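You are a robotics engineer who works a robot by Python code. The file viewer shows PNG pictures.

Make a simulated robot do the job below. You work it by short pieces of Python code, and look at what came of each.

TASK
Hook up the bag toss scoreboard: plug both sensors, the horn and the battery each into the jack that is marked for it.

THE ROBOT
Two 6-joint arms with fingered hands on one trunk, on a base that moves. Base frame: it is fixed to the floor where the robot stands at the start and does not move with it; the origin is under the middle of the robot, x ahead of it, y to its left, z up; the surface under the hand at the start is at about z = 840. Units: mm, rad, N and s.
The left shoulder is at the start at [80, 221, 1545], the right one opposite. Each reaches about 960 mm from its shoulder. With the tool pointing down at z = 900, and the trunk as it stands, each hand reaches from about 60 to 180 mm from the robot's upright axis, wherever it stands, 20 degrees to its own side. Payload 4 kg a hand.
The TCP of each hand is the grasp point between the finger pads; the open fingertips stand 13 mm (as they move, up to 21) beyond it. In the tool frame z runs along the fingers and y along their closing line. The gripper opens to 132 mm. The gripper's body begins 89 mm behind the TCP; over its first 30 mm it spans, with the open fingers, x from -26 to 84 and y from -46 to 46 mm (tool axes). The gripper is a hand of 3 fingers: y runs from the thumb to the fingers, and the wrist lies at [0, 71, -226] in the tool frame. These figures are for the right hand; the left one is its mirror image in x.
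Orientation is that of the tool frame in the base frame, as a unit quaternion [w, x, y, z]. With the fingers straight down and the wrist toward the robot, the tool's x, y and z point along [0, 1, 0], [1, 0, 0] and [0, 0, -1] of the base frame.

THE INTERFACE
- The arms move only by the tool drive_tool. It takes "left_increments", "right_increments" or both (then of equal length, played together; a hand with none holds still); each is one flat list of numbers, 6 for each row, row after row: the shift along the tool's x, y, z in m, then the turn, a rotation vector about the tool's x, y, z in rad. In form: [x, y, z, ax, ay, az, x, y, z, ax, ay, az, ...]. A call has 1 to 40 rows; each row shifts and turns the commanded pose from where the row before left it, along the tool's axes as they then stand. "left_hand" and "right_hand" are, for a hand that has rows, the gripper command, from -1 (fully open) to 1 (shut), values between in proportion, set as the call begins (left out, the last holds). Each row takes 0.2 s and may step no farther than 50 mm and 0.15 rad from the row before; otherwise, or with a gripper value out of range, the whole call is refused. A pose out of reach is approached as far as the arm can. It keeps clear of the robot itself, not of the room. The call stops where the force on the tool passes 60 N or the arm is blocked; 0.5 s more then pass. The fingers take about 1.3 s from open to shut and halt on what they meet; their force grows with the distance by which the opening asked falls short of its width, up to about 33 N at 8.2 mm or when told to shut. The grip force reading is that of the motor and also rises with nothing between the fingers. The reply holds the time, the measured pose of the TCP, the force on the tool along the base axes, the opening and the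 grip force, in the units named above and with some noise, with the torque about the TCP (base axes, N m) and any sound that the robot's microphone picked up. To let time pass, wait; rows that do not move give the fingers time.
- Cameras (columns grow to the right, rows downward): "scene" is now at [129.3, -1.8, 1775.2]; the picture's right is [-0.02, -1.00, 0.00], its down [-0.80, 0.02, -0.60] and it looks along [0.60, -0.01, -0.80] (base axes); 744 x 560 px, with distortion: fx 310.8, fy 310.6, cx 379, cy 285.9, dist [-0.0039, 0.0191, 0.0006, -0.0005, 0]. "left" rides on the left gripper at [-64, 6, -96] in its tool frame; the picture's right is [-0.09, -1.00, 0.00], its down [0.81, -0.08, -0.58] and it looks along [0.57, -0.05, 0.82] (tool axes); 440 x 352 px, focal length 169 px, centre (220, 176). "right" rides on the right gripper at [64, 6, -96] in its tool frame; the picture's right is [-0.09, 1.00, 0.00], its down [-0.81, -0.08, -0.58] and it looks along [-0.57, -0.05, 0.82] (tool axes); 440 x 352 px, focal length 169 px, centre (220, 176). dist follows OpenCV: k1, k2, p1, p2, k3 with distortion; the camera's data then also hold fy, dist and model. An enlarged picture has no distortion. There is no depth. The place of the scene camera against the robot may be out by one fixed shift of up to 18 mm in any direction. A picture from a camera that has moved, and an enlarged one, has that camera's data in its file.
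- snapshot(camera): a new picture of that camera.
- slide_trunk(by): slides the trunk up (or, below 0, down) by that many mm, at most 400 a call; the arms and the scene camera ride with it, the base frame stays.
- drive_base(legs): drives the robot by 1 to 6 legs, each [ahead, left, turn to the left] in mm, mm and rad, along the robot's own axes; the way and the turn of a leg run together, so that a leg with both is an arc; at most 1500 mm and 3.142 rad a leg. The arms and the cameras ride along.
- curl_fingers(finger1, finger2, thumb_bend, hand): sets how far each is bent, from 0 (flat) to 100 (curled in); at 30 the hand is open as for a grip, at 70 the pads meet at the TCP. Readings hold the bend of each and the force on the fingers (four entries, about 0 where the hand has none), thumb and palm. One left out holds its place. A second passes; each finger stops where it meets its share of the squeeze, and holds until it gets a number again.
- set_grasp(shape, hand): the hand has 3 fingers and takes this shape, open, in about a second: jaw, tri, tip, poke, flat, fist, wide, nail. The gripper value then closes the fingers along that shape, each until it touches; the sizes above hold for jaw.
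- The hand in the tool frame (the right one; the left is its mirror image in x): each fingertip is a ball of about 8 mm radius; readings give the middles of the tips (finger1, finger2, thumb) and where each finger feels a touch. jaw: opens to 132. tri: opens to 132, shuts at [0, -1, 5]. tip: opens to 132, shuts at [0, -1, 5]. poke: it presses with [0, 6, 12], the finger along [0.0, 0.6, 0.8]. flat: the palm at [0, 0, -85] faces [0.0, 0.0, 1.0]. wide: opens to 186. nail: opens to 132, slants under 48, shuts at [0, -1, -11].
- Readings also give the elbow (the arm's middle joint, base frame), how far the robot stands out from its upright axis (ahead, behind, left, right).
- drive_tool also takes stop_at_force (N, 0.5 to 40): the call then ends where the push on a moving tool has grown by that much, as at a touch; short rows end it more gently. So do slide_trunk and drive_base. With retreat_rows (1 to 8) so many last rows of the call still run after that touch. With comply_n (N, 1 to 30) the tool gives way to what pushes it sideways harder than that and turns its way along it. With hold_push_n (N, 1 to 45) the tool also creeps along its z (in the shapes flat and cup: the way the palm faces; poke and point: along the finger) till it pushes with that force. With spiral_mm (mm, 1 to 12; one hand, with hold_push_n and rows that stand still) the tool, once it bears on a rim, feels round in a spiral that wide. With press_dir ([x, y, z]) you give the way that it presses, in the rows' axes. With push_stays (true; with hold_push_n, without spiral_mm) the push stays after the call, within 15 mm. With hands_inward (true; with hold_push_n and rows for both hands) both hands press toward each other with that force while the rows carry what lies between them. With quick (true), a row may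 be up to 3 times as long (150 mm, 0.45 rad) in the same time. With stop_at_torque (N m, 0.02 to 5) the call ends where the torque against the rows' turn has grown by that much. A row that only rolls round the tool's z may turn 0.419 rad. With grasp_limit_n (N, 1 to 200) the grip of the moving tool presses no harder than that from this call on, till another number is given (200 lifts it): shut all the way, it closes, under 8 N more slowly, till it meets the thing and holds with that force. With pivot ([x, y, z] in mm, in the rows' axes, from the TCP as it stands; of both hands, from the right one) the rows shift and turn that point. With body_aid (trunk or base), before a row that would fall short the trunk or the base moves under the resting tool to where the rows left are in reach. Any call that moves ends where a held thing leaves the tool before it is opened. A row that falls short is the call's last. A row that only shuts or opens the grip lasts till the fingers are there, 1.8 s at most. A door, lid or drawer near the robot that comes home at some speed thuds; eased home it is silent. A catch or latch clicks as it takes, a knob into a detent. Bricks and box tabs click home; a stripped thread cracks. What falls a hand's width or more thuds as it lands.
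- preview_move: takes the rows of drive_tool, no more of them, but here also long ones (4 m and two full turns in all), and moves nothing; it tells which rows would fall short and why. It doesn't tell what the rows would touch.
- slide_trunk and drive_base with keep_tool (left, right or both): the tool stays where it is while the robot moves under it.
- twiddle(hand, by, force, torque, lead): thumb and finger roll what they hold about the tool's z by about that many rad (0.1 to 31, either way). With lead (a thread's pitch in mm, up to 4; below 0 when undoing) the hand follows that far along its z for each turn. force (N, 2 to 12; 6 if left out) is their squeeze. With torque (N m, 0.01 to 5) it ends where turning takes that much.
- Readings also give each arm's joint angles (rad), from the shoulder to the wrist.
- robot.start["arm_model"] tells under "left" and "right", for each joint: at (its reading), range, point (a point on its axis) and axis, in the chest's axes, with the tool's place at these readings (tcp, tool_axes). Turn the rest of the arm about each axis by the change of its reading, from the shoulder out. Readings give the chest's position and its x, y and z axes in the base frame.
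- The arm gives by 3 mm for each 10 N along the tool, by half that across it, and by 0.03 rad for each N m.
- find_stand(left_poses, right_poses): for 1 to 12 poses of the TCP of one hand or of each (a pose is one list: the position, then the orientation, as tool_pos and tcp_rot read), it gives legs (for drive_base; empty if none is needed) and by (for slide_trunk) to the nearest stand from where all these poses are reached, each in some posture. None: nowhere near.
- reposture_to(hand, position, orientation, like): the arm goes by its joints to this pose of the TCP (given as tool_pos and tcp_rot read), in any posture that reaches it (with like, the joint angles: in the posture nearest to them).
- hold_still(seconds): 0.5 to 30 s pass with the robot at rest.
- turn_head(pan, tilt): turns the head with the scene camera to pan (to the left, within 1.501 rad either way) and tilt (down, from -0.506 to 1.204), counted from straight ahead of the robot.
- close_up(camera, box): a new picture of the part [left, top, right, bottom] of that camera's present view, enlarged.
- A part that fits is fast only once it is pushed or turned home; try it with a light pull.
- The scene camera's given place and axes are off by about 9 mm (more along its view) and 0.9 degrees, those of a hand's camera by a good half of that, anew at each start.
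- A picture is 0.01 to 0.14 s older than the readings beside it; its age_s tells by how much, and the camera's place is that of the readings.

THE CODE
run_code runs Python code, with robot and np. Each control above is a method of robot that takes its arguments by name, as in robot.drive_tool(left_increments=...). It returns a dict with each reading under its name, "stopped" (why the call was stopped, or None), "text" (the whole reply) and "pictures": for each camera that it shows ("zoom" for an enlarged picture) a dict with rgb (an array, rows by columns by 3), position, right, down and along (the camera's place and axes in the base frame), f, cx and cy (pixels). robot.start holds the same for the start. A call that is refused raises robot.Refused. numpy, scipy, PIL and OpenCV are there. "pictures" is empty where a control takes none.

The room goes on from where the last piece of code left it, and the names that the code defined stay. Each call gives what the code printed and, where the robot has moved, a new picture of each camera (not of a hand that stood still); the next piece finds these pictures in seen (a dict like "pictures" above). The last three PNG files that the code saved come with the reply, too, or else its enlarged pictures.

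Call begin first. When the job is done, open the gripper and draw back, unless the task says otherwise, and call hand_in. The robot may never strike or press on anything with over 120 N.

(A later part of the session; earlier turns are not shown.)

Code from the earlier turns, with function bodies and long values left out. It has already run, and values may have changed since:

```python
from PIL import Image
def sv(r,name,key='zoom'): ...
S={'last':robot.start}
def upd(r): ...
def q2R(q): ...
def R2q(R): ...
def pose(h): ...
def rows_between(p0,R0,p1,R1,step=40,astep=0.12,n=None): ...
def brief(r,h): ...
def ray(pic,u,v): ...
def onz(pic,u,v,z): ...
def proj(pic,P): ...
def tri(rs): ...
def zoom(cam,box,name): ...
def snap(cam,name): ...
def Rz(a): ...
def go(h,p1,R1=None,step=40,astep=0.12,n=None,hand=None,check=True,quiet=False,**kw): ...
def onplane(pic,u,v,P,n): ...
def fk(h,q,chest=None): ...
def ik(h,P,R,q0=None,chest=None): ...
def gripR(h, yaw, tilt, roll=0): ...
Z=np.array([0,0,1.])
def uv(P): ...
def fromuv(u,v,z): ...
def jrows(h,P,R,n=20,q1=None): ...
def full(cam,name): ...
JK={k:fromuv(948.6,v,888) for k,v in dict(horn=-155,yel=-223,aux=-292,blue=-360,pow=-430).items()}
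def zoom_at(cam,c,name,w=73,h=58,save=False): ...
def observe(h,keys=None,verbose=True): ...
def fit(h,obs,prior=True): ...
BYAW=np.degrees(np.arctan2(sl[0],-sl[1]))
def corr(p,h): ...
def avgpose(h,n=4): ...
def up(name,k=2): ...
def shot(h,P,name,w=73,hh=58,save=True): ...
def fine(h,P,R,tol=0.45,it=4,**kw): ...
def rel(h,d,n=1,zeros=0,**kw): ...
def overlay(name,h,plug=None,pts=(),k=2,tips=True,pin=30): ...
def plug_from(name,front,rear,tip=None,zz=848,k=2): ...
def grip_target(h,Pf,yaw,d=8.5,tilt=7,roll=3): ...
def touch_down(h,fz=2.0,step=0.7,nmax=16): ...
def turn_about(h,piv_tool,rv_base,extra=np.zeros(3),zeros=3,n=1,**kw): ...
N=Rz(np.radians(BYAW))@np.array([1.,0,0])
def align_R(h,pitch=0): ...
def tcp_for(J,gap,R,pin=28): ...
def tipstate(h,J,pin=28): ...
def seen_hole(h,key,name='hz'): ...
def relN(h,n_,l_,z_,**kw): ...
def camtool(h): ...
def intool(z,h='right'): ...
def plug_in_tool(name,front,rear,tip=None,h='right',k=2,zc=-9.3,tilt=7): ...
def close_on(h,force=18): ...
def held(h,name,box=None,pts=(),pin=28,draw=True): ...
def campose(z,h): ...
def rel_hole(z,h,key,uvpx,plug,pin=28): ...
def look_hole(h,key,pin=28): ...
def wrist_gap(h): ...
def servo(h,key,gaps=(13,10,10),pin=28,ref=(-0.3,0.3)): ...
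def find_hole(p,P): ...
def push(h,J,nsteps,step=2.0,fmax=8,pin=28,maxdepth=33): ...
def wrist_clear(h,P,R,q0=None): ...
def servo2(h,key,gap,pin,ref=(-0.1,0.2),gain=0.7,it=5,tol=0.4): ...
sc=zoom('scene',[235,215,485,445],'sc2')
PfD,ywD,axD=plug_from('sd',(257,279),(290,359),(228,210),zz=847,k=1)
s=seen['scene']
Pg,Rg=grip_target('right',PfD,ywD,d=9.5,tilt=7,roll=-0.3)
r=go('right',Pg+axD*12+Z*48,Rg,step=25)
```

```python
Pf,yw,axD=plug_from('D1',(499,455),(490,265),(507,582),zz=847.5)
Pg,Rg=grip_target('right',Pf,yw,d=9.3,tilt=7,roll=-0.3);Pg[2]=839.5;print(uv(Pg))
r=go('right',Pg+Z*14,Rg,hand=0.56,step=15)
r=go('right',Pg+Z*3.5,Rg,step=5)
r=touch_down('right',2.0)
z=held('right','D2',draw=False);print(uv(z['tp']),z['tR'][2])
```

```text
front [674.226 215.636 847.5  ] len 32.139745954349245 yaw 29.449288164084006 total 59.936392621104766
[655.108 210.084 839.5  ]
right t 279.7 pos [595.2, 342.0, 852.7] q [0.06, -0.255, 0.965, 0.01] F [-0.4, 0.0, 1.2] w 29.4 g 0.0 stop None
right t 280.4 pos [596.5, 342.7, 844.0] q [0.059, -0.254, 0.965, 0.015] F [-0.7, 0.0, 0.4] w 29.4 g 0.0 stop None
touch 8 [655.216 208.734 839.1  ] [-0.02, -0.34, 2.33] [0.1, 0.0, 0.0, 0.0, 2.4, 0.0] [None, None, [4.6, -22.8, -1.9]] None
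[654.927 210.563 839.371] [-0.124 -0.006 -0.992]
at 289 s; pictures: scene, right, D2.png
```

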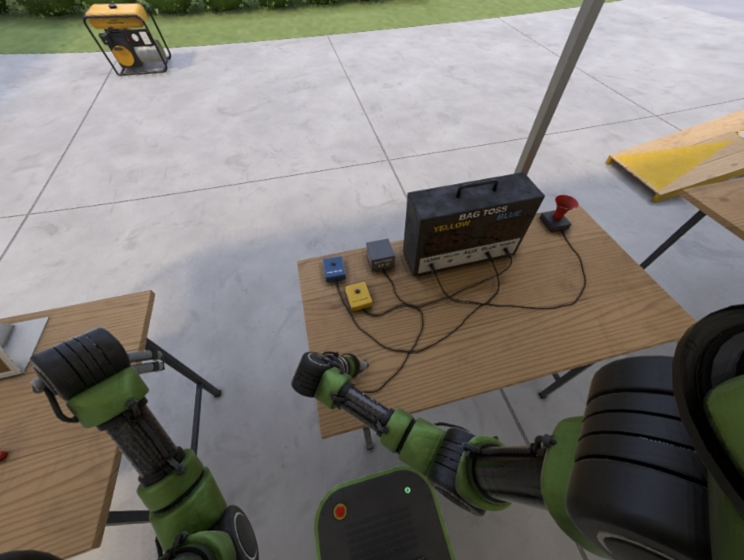

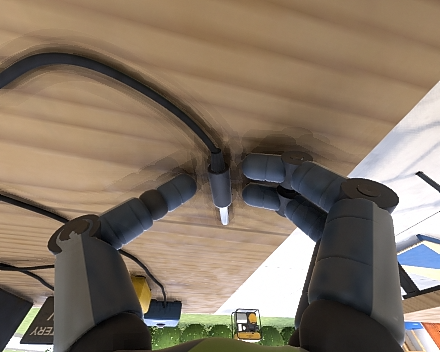

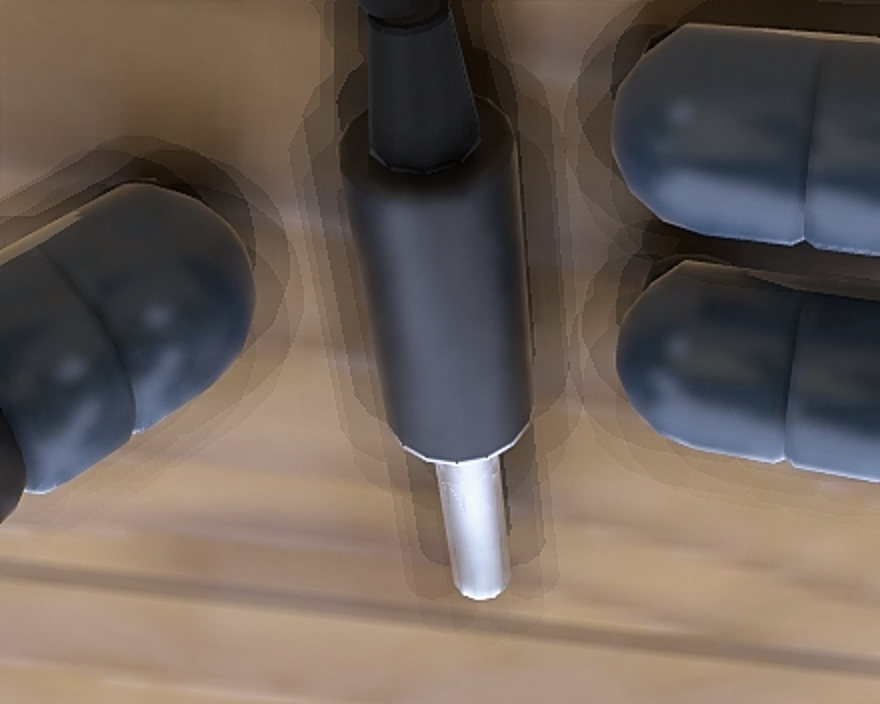

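```python
r=close_on('right')
z=held('right','D3',draw=False);print(uv(z['tp']),z['tR'][2])
r=rel('right',Z*56,n=7,zeros=1)
z=held('right','D4',draw=False)
zoom('scene',[340,280,470,400],'sc3')
```

```text
uvz [655.119 208.755 838.8  ] F [ 0.679 -0.655  3.   ] w 9.7 g 4.6 stop None
[2.6, 2.9, 0.0, 0.1, 5.4, 0.1] [[11.8, 12.3, -11.7], [-12.0, 11.8, -11.3], [0.0, -14.7, -11.5]] [[13.1, 6.4, -7.7], [-11.6, 6.1, -8.6], [0.9, -8.2, -9.7]]
uvz [655.326 209.733 837.5  ] F [0.474 0.308 1.6  ] w 9.2 g 18.4 stop None
[8.6, 8.0, 0.0, 0.0, 15.1, 0.0] [[11.8, 12.3, -11.7], [-12.0, 11.8, -11.3], [0.3, -12.5, -12.8]] [[11.9, 6.7, -9.6], [-12.3, 6.6, -7.6], [0.6, -7.1, -12.1]]
[654.065 210.965 837.904] [-0.122 -0.005 -0.993]
uvz [656.563 209.777 893.5  ] F [0.362 0.741 0.1  ] w 8.9 g 18.1 stop None
at 294 s; pictures: scene, right, D3.png, D4.png, sc3.png
```

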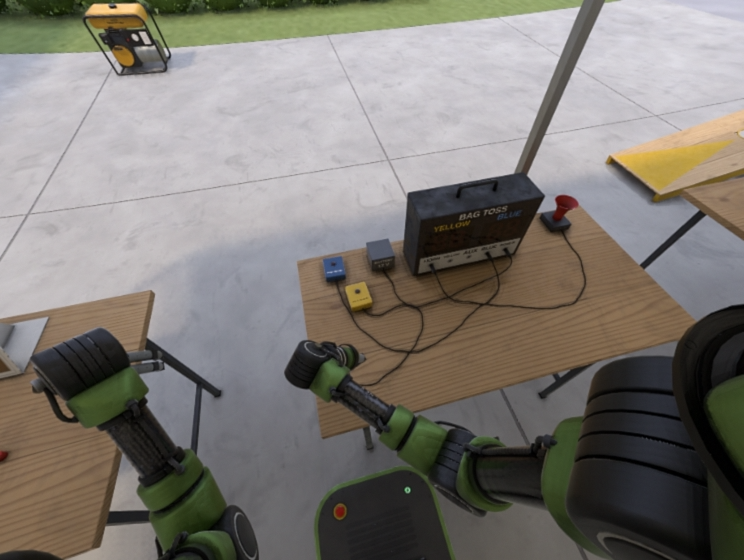

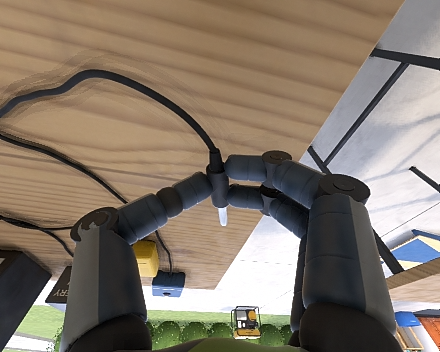

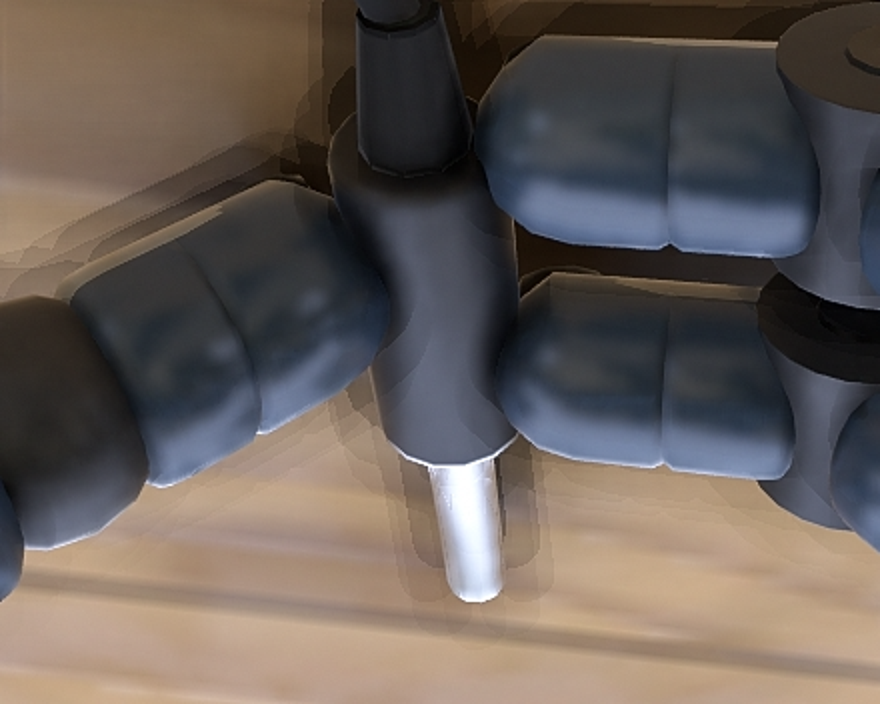

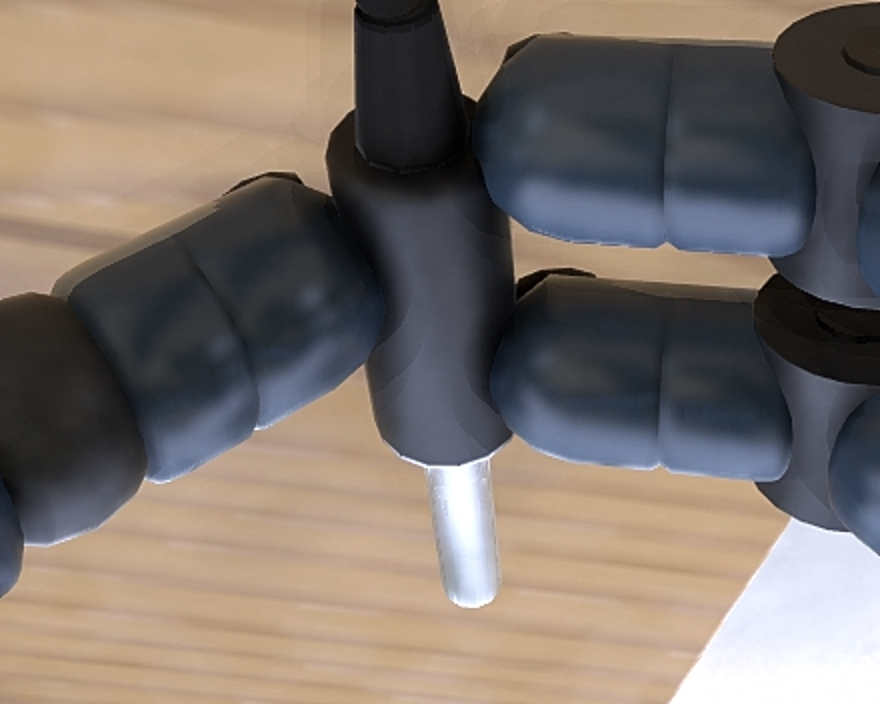

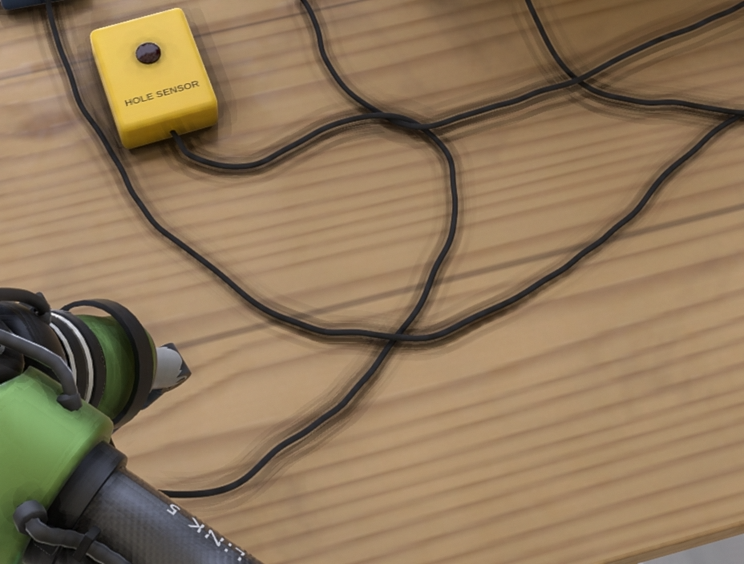

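```python
PLUG=plug_in_tool('D4',(447,416),(415,153),(470,588))
Ri=gripR('right',12.5,7,-0.3)
r=go('right',fromuv(690,90,935),gripR('right',20,7,-0.3),step=12)
r=go('right',fromuv(730,-60,935),Ri,step=12)
zoom('scene',[320,240,530,420],'sc3')
r=upd(robot.drive_base(legs=[[0,-150,0]],keep_tool='right'));print(r['stopped'],r['robot x, y, heading'],uv(np.array(r['chest position'])))
brief(r,'right');brief(r,'left')
```

```text
f [-21.87   -1.816  -6.615] ax [-0.993 -0.004  0.122] len 31.495864937597357 59.97666263693316
right t 296.2 pos [655.9, 230.9, 934.6] q [0.06, -0.173, 0.983, 0.006] F [1.0, 0.2, 0.8] w 8.8 g 18.3 stop None
right t 300.1 pos [726.7, 94.3, 935.8] q [0.06, -0.111, 0.992, 0.005] F [-0.1, 0.2, 0.1] w 8.3 g 17.4 stop None
None [209.0, 98.5, 0.206] [ 227.698   57.823 1474.9  ]
right t 303.9 pos [725.4, 93.2, 935.2] q [0.061, -0.111, 0.992, 0.007] F [0.1, 0.0, 0.2] w 8.3 g 18.2 stop None
left t 303.9 pos [585.7, 590.8, 1107.1] q [-0.024, 0.971, 0.102, 0.213] F [0.8, -0.3, 0.0] w 45.9 g 0.1 stop None
at 304 s; pictures: scene, right, left, sc3.png
```

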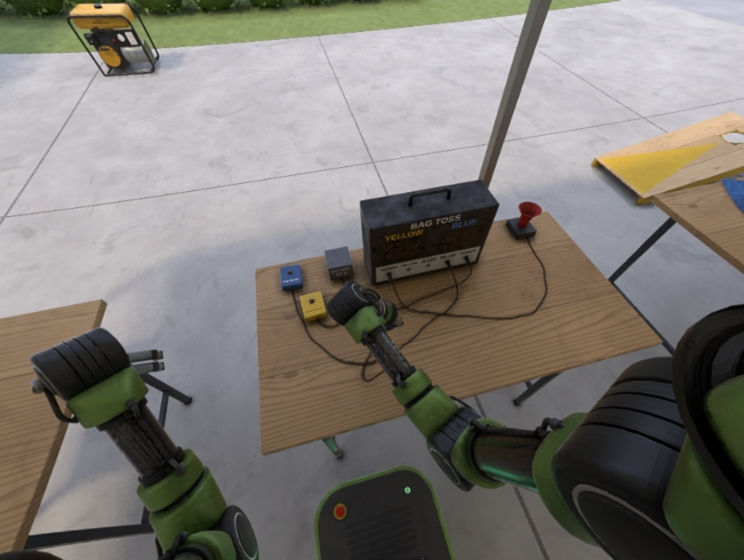

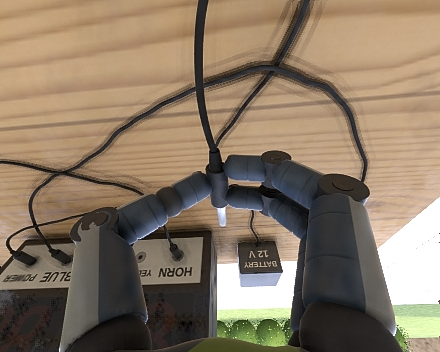

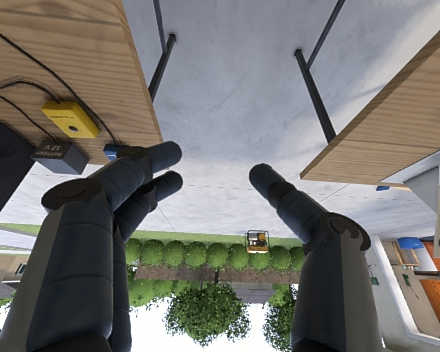

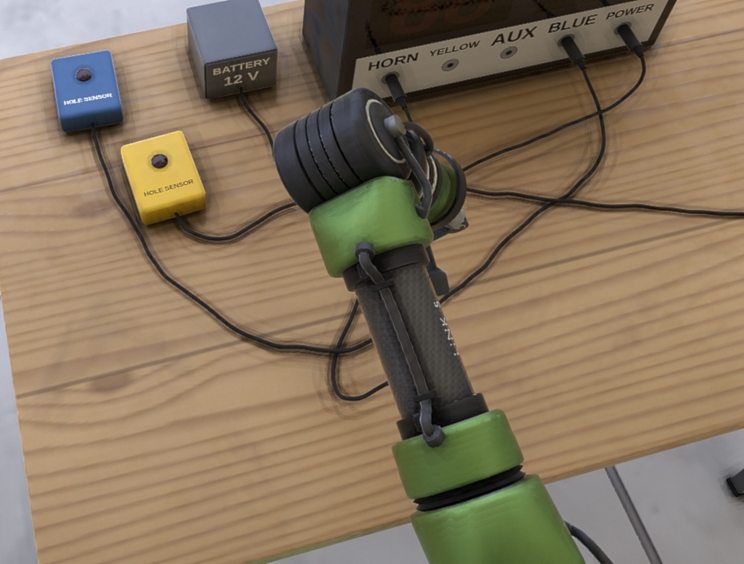

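```python
r=go('right',fromuv(780,-200,925),Ri,step=10)
r=upd(robot.slide_trunk(by=-100,keep_tool='both'));print(r['stopped'],r['chest position'])
brief(r,'right')
r=go('right',fromuv(860,-226,900),Ri,step=8)
print(upd(robot.hold_still(seconds=1))['right_mean force'],S['last'].get('right_touch'))
zoom('scene',[240,210,490,420],'sc3')
z=held('right','D5')
```

```text
right t 307.3 pos [806.9, -33.7, 924.8] q [0.06, -0.108, 0.992, 0.005] F [-0.7, 0.4, 0.0] w 8.3 g 18.0 stop None
None [211.5, 101.8, 1376.2]
right t 309.2 pos [807.4, -33.8, 925.9] q [0.061, -0.108, 0.992, 0.005] F [0.3, -0.4, 0.1] w 8.3 g 17.9 stop None
right t 311.9 pos [887.5, -41.9, 898.3] q [0.06, -0.108, 0.992, 0.004] F [-0.6, -0.4, -0.6] w 8.3 g 17.7 stop None
[0.03, -0.08, 0.02] [[10.8, 6.0, -10.3], [-11.4, 6.1, -5.7], [-0.4, -6.8, -11.1]]
at 313 s; pictures: scene, right, sc3.png, D5.png
```

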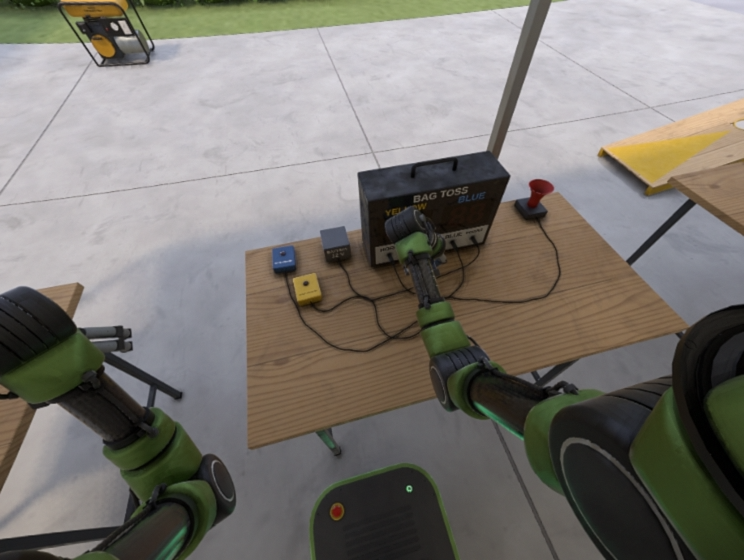

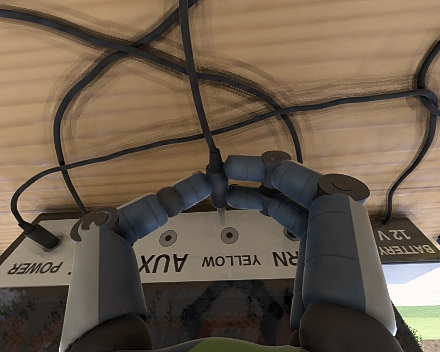

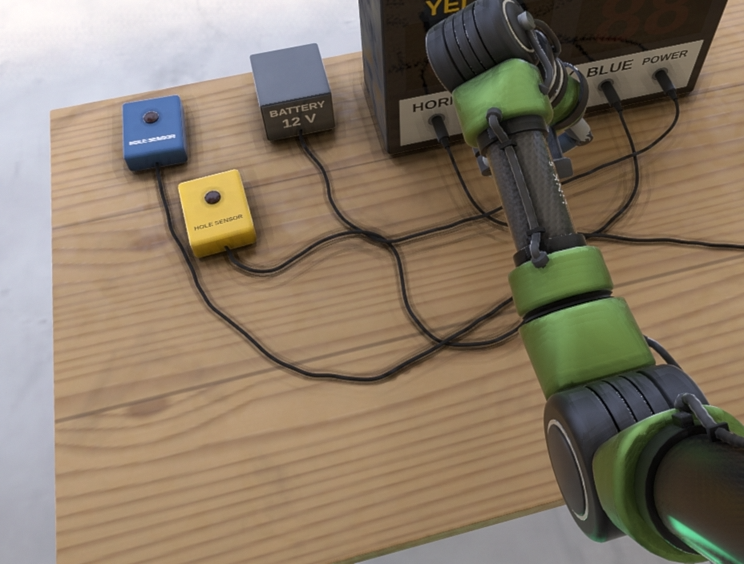

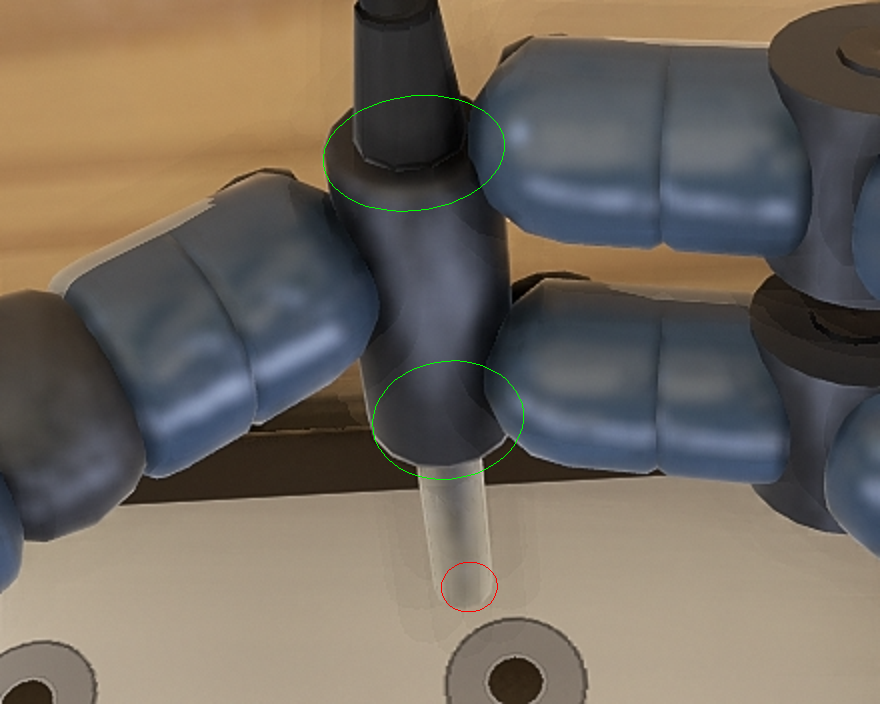

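```python
PLUG=plug_in_tool('D5',(441,416),(412,152),(462,588),tilt=6.5)
Ri=align_R('right')
go('right',tcp_for(JK['yel'],22,Ri),Ri,step=8)
e=servo2('right','yel',11,28,ref=(-0.2,0.2),it=6)
wrist_gap('right');print(wrist_clear('right',tcp_for(JK['yel'],-31,Ri),Ri))
z=held('right','D6',box=[185,185,265,249],pts=[JK['yel']])
```

```text
f [-21.728  -2.352  -6.824] ax [-0.993 -0.014  0.113] len 31.27313413860208 59.279424588420206
right t 314.2 pos [913.7, -32.6, 883.4] q [0.058, -0.115, 0.992, 0.004] F [-0.6, -0.2, -0.8] w 8.3 g 18.2 stop None
tip-hole [-21.61  -0.63   0.32] dia 7.31
uvz [ 892.679 -223.789  882.5  ] F [ 0.51  -0.006 -1.   ] w 8.3 g 17.6 stop None
tip-hole [-15.04  -0.61  -0.16] dia 7.25
uvz [ 895.786 -223.12   883.2  ] F [ 0.608 -0.027 -1.1  ] w 8.3 g 17.4 stop None
tip-hole [-14.73  -0.56   0.93] dia 7.26
uvz [ 896.073 -223.692  884.2  ] F [-0.293  0.062 -0.3  ] w 8.3 g 18.3 stop None
tip-hole [-11.83  -0.56  -0.32] dia 7.27
wrist dist 88.9 extent 39.6 z 1108
(np.float64(7.6), np.float64(7.6), np.float64(0.05), array([-0.02,  0.69,  0.  ,  0.98, -0.7 , -1.56, -1.56]), np.float64(0.0))
at 317 s; pictures: scene, right, D6.png
```

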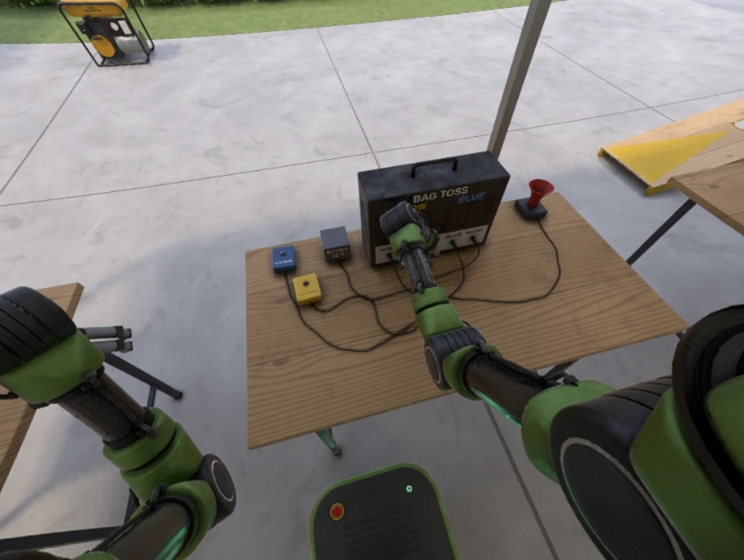

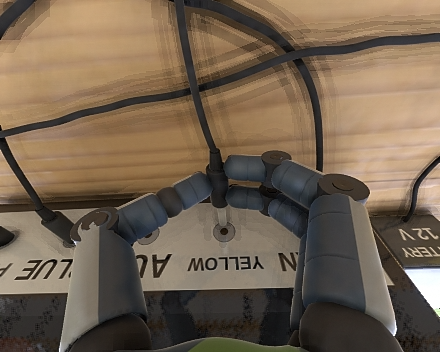

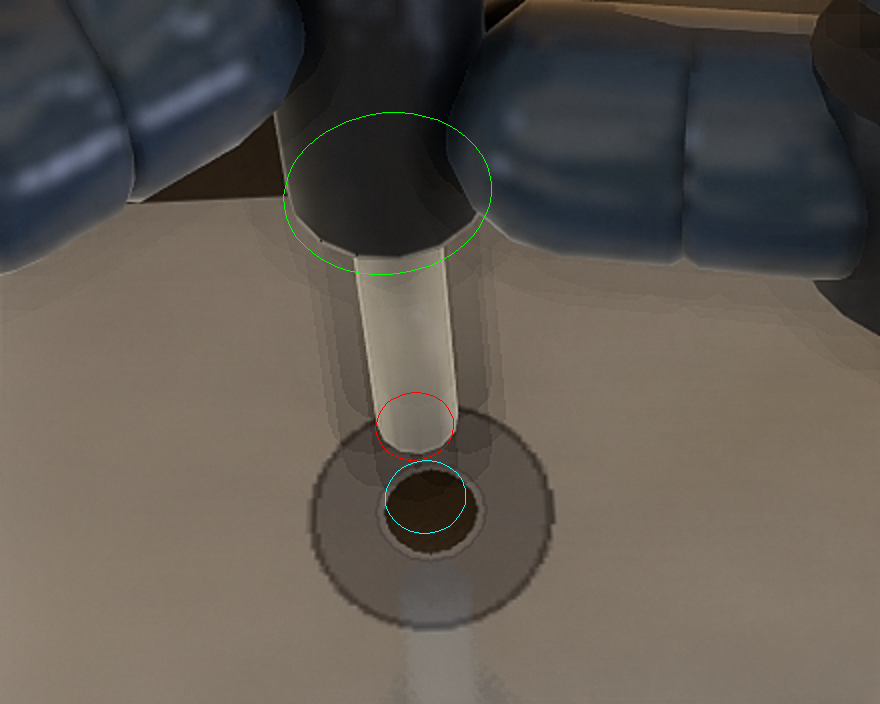

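```python
r=relN('right',2,0.4,0.0,n=2,zeros=1)
r=relN('right',17,0,0,n=17,stop_at_force=4)
print(tipstate('right',JK['yel']))
z=held('right','D7',box=[185,185,265,249],pts=[JK['yel']])
```

```text
uvz [ 897.313 -221.707  881.7  ] F [-0.531 -0.092 -0.4  ] w 8.3 g 18.2 stop None
uvz [ 915.745 -222.046  882.5  ] F [-0.131 -1.097  0.3  ] w 8.4 g 12.1 stop None
(array([ 6.442,  0.359, -0.447]), array([-0.015,  0.047]))
at 322 s; pictures: scene, right, D7.png
```

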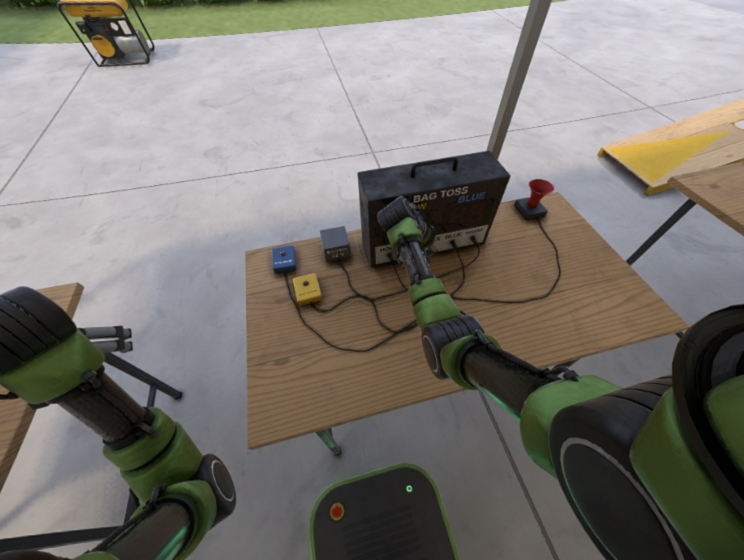

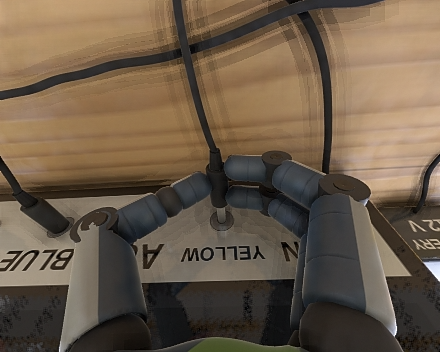

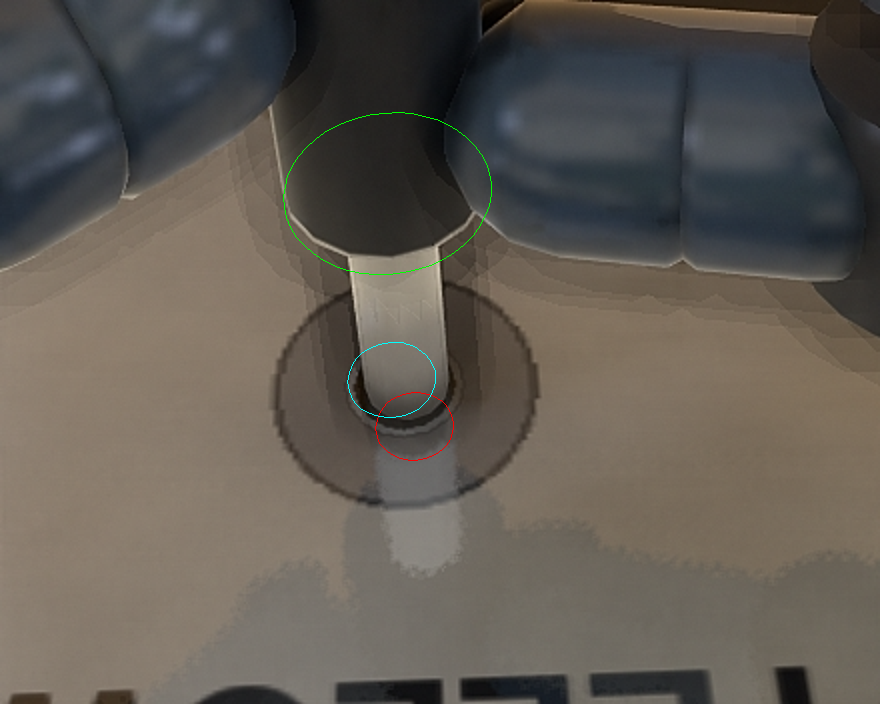

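```python
r=relN('right',0,-0.4,0.1,n=1,zeros=3,hand=1.0,grasp_limit_n=18)
print(r['right_finger forces'],r.get('right_touch'))
r=push('right',JK['yel'],8,step=2,fmax=7)
z=held('right','D7',box=[170,145,270,225],pts=[JK['yel']])
```

```text
uvz [ 915.787 -221.851  882.8  ] F [-0.676 -0.776  0.4  ] w 8.4 g 12.6 stop None
[5.0, 5.2, 0.0, 0.0, 11.4, 0.1] [[11.7, 6.4, -11.0], [-10.2, 4.8, -7.2], [0.1, -7.0, -10.1]]
[7.5 0.8 0.1] F [-0.2 -0.5  0.1] [5.1, 5.4, 0.1, 0.1, 11.4, 0.0] 9.0 None []
[10.1  1.   0.1] F [-1.3  0.1 -0. ] [4.9, 5.7, 0.0, 0.0, 11.4, 0.1] 9.0 None []
[10.7  0.2  0.3] F [-3.2 -0.4  0. ] [6.7, 7.4, 0.1, 0.1, 14.1, 0.0] 8.7 None []
[12.9  0.1 -0.2] F [-3.9 -0.1  0.2] [7.3, 8.0, 0.1, 0.0, 15.4, 0.0] 8.6 None []
[13.8  0.3  0.1] F [-4.2 -0.9  0.6] [7.5, 7.4, 0.1, 0.0, 15.9, 0.1] 8.6 None []
[16.4  0.2  0.1] F [-4.3 -1.5  0.7] [7.5, 7.3, 0.0, 0.0, 16.1, 0.0] 8.6 None []
[17.9  0.6  1.7] F [-7.2 -0.   0.7] [7.4, 8.6, 0.0, 0.1, 15.9, 0.0] 8.6 None []
at 329 s; pictures: scene, right, D7.png
```

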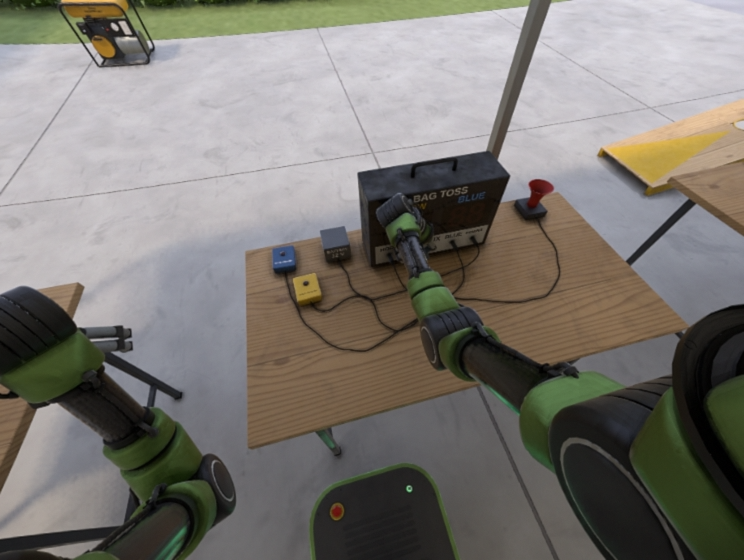

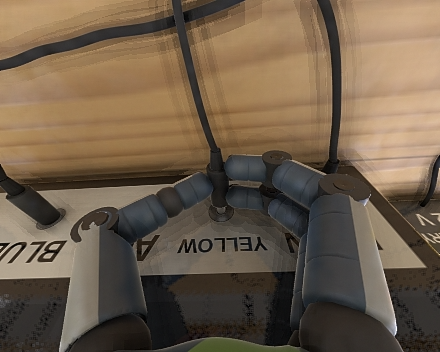

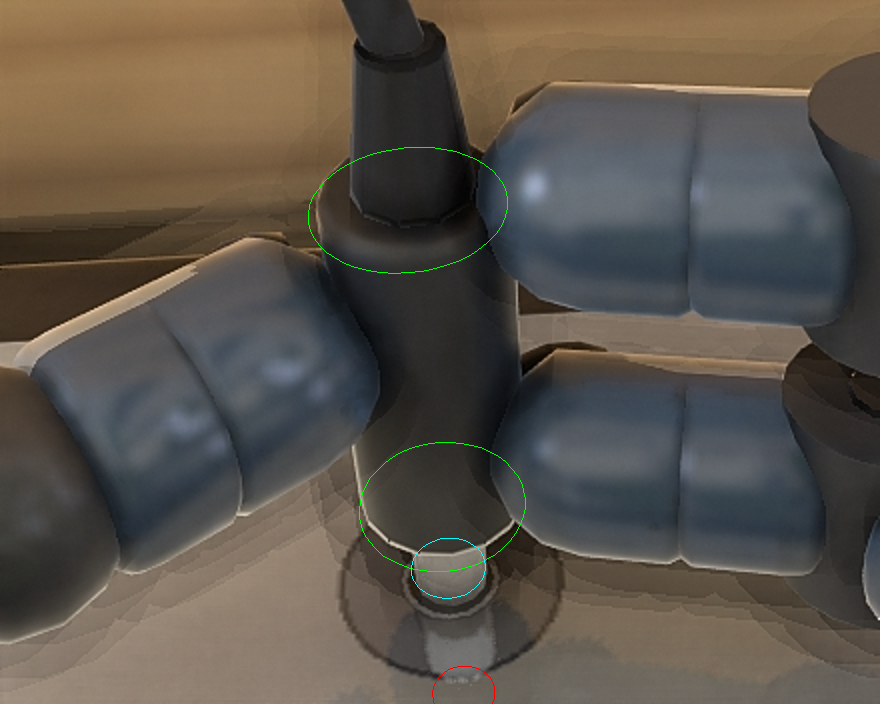

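```python
r=push('right',JK['yel'],16,step=1.3,fmax=14.5,maxdepth=32.5)
wrist_gap('right')
z=held('right','D8',box=[175,170,275,250],pts=[JK['yel']])
```

```text
[19.4  0.3  0.6] F [-8.5 -0.5  1. ] [7.4, 8.6, 0.0, 0.0, 15.7, 0.0] 8.6 None []
[18.9 -0.6  0.9] F [-10.6  -0.4   1.2] [7.3, 8.3, 0.1, 0.0, 16.2, 0.0] 8.7 None []
[20.1  0.3  0.3] F [-11.1  -0.4   0.2] [7.3, 8.6, 0.0, 0.0, 15.8, 0.0] 8.7 None []
[20.6  0.3 -0.2] F [-13.1   0.2   2. ] [7.4, 9.1, 0.0, 0.0, 16.5, 0.0] 8.7 None []
[22.4  0.1 -0.5] F [-10.8  -0.6   2.2] [7.4, 9.0, 0.0, 0.0, 16.9, 0.0] 8.7 None []
[23.7 -0.9 -0.8] F [-8.7  0.6  0.3] [7.2, 9.2, 0.1, 0.0, 15.9, 0.1] 8.7 None []
[25.9 -0.3  0.9] F [-8.7  0.1 -0.1] [7.3, 8.9, 0.1, 0.0, 15.9, 0.0] 8.7 None []
[27.2  0.8  0.8] F [-9.2  0.4  0.6] [7.3, 9.4, 0.1, 0.1, 15.8, 0.0] 8.7 None []
[28.3  1.1  1. ] F [-8.9  0.4  0.3] [7.2, 9.2, 0.0, 0.0, 15.9, 0.0] 8.7 None []
[28.7  0.9  0.2] F [-8.8 -0.2 -0.2] [7.4, 8.6, 0.1, 0.0, 15.8, 0.1] 8.7 None []
[30.1  0.2  0.9] F [-8.9 -0.5  0.7] [7.4, 8.2, 0.0, 0.0, 16.0, 0.0] 8.7 None []
[30.3  0.1  0.9] F [-12.7  -0.1   1. ] [7.5, 8.5, 0.0, 0.1, 16.0, 0.0] 8.7 None []
[30.6  0.3  1. ] F [-16.2   0.5   1.4] [7.0, 9.3, 0.0, 0.1, 16.1, 0.1] 8.4 None []
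wrist dist 44.0 extent 37.2 z 1108
at 341 s; pictures: scene, right, D8.png
```

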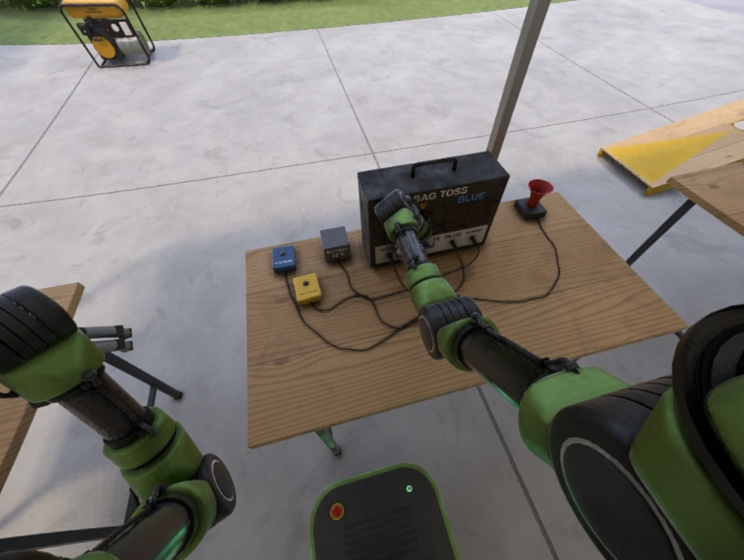

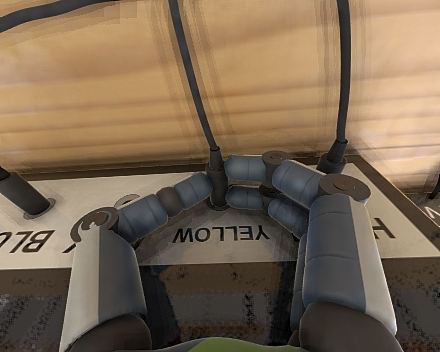

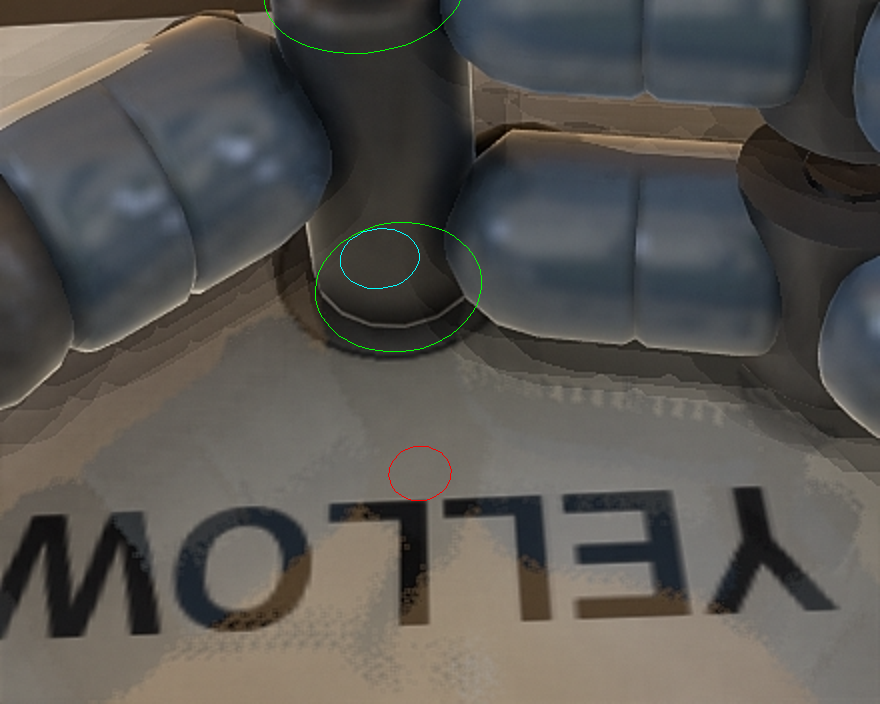

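```python
for i in range(16):
    r=relN('right',-1.0,0,0,n=1,zeros=3);f=np.array(r['right_mean force'])@N
    if f>2.5: break
print('pull',f)
z=held('right','D9',box=[175,170,275,250],draw=False)
r=push('right',JK['yel'],12,step=1.3,fmax=12,maxdepth=32.5)
r=relN('right',-3,0,0,n=2,zeros=2)
r=relN('right',0,0,0,n=1,zeros=4,hand=0.58)
r=relN('right',-10,0,34,n=4)
r=go('right',fromuv(850,-290,965),gripR('right',12,12,0),step=20)
r=rel('right',[0,0,0],n=1,zeros=5,hand=-1.0,grasp_limit_n=200)
```

```text
uvz [ 939.89  -221.965  884.1  ] F [-14.57    0.234   0.7  ] w 8.4 g 18.2 stop None
uvz [ 939.771 -222.042  884.2  ] F [-10.653   1.344   0.7  ] w 8.4 g 18.1 stop None
uvz [ 939.673 -222.021  884.3  ] F [-8.187  0.922 -0.5  ] w 8.3 g 18.1 stop None
uvz [ 939.653 -222.119  884.3  ] F [-7.921  0.252  0.1  ] w 8.3 g 18.2 stop None
uvz [ 939.478 -221.979  884.4  ] F [-6.616  1.1   -0.3  ] w 8.3 g 17.9 stop None
uvz [ 939.282 -221.938  884.6  ] F [-3.507  0.336 -0.7  ] w 8.2 g 17.3 stop None
uvz [ 938.924 -220.737  885.9  ] F [-1.222 -0.456 -2.8  ] w 8.2 g 17.8 stop None
uvz [ 938.708 -220.793  886.2  ] F [ 2.277  0.129 -1.4  ] w 8.1 g 18.4 stop None
uvz [ 938.414 -220.731  886.2  ] F [ 4.951  0.686 -1.1  ] w 8.1 g 18.1 stop None
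pull 4.363762108041389
[29.2  1.5  3.1] F [ 1.7  1.1 -1. ] [6.1, 9.1, 0.1, 0.0, 14.2, 0.0] 8.3 None []
[29.4  1.5  3. ] F [-2.   0.4 -0.3] [6.2, 9.1, 0.1, 0.1, 15.2, 0.0] 8.4 None []
[29.7  1.5  2.8] F [-5.4  0.6  0.3] [6.7, 9.3, 0.0, 0.0, 15.6, 0.0] 8.4 None []
[29.9  1.4  2.7] F [-8.3  0.6  0.7] [6.7, 9.8, 0.1, 0.0, 15.6, 0.0] 8.6 None []
[30.1  1.5  2.5] F [-10.5   1.2  -0. ] [6.7, 10.2, 0.1, 0.0, 15.1, 0.0] 8.6 None []
[30.6 -0.4  1.1] F [-12.7   0.5   0.3] [6.6, 10.1, 0.0, 0.1, 16.0, 0.0] 8.7 None []
uvz [ 939.744 -222.649  884.4  ] F [-5.931  0.954 -0.6  ] w 8.6 g 17.4 stop None
uvz [ 939.27  -222.957  884.5  ] F [-0.293  0.062  0.   ] w 27.5 g 0.1 stop None
uvz [ 931.646 -220.826  918.3  ] F [ 0.098 -0.021  0.2  ] w 27.5 g 0.1 stop None
right t 361.0 pos [892.9, -109.0, 965.8] q [0.105, -0.106, 0.989, 0.011] F [0.5, -0.1, 0.3] w 27.5 g 0.1 stop None
uvz [ 850.803 -292.381  965.6  ] F [0.223 0.566 0.   ] w 131.8 g 0.1 stop None
at 363 s; pictures: scene, right, D9.png
```

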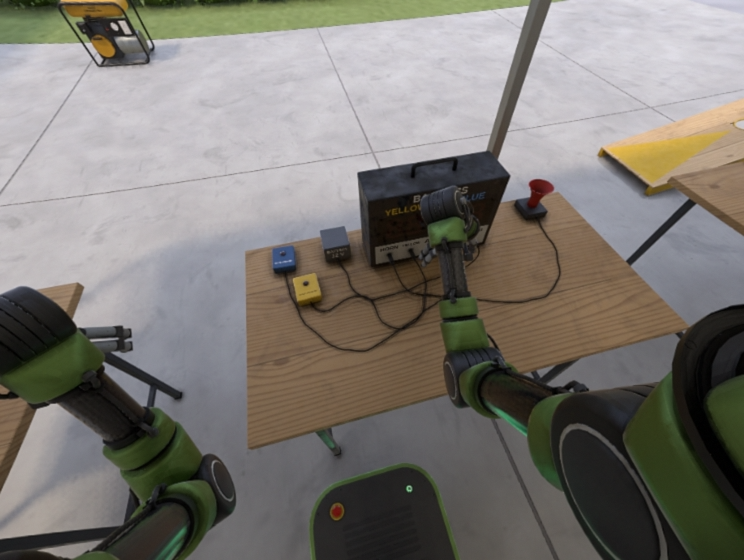

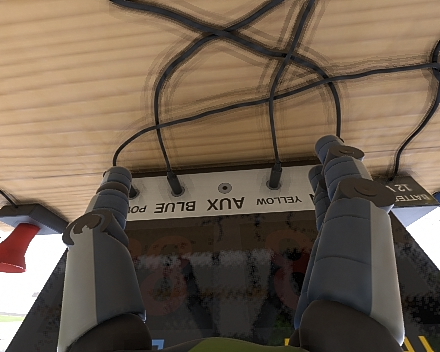

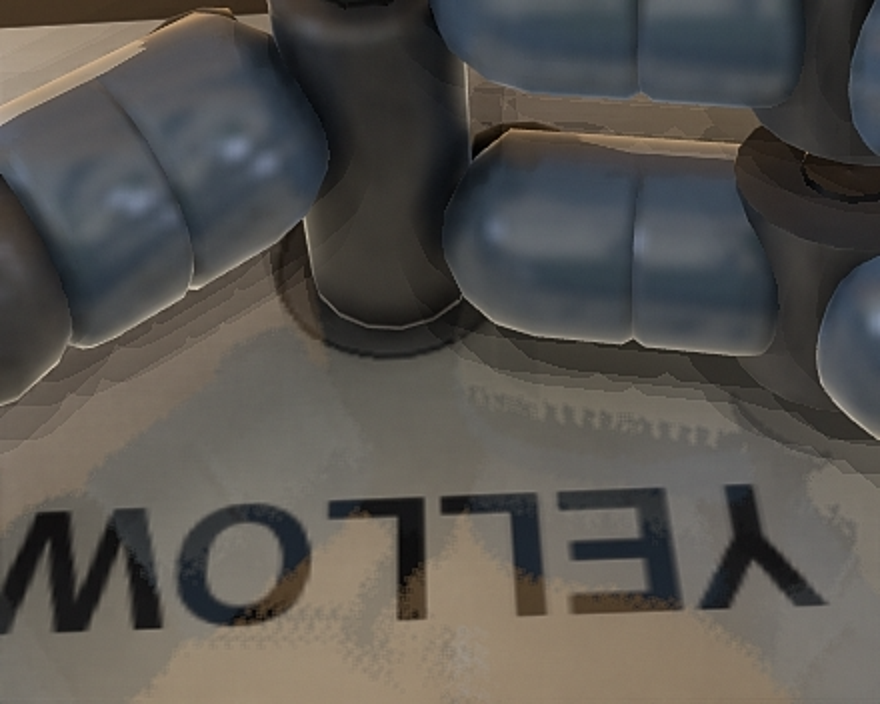

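```python
ims=[]
for k in ['pow','blue','yel','horn']:
    r=go('right',JK[k]-N*85+Z*62,gripR('right',BYAW,10,0),step=20,quiet=True)
    z=shot('right',JK[k]-N*12,'F'+k,73,58,save=False);ims.append(np.asarray(z['rgb'])[::-1,::-1])
H=min(i.shape[0] for i in ims);ims=[i[:H] for i in ims]
g=np.vstack([np.hstack(ims[:2]),np.hstack(ims[2:])]).astype(float)
Image.fromarray((np.clip(g/200,0,1)**0.8*255).astype('uint8')).save('seats.png')
r=go('right',fromuv(760,-400,1000),gripR('right',12,20,0),step=30)
r=go('right',fromuv(620,-520,1040),gripR('right',0,25,0),step=30)
zoom('scene',[240,140,590,400],'fin')
zoom('scene',[365,215,495,300],'fin2')
```

```text
right t 372.7 pos [827.0, -233.0, 998.7] q [0.172, -0.104, 0.979, 0.023] F [-0.1, 0.3, 0.2] w 131.8 g 0.0 stop None
right t 374.5 pos [712.3, -379.2, 1040.3] q [0.218, -0.001, 0.976, 0.001] F [-0.4, -0.7, 0.4] w 131.8 g 0.0 stop None
at 375 s; pictures: scene, right, seats.png, fin.png, fin2.png
```

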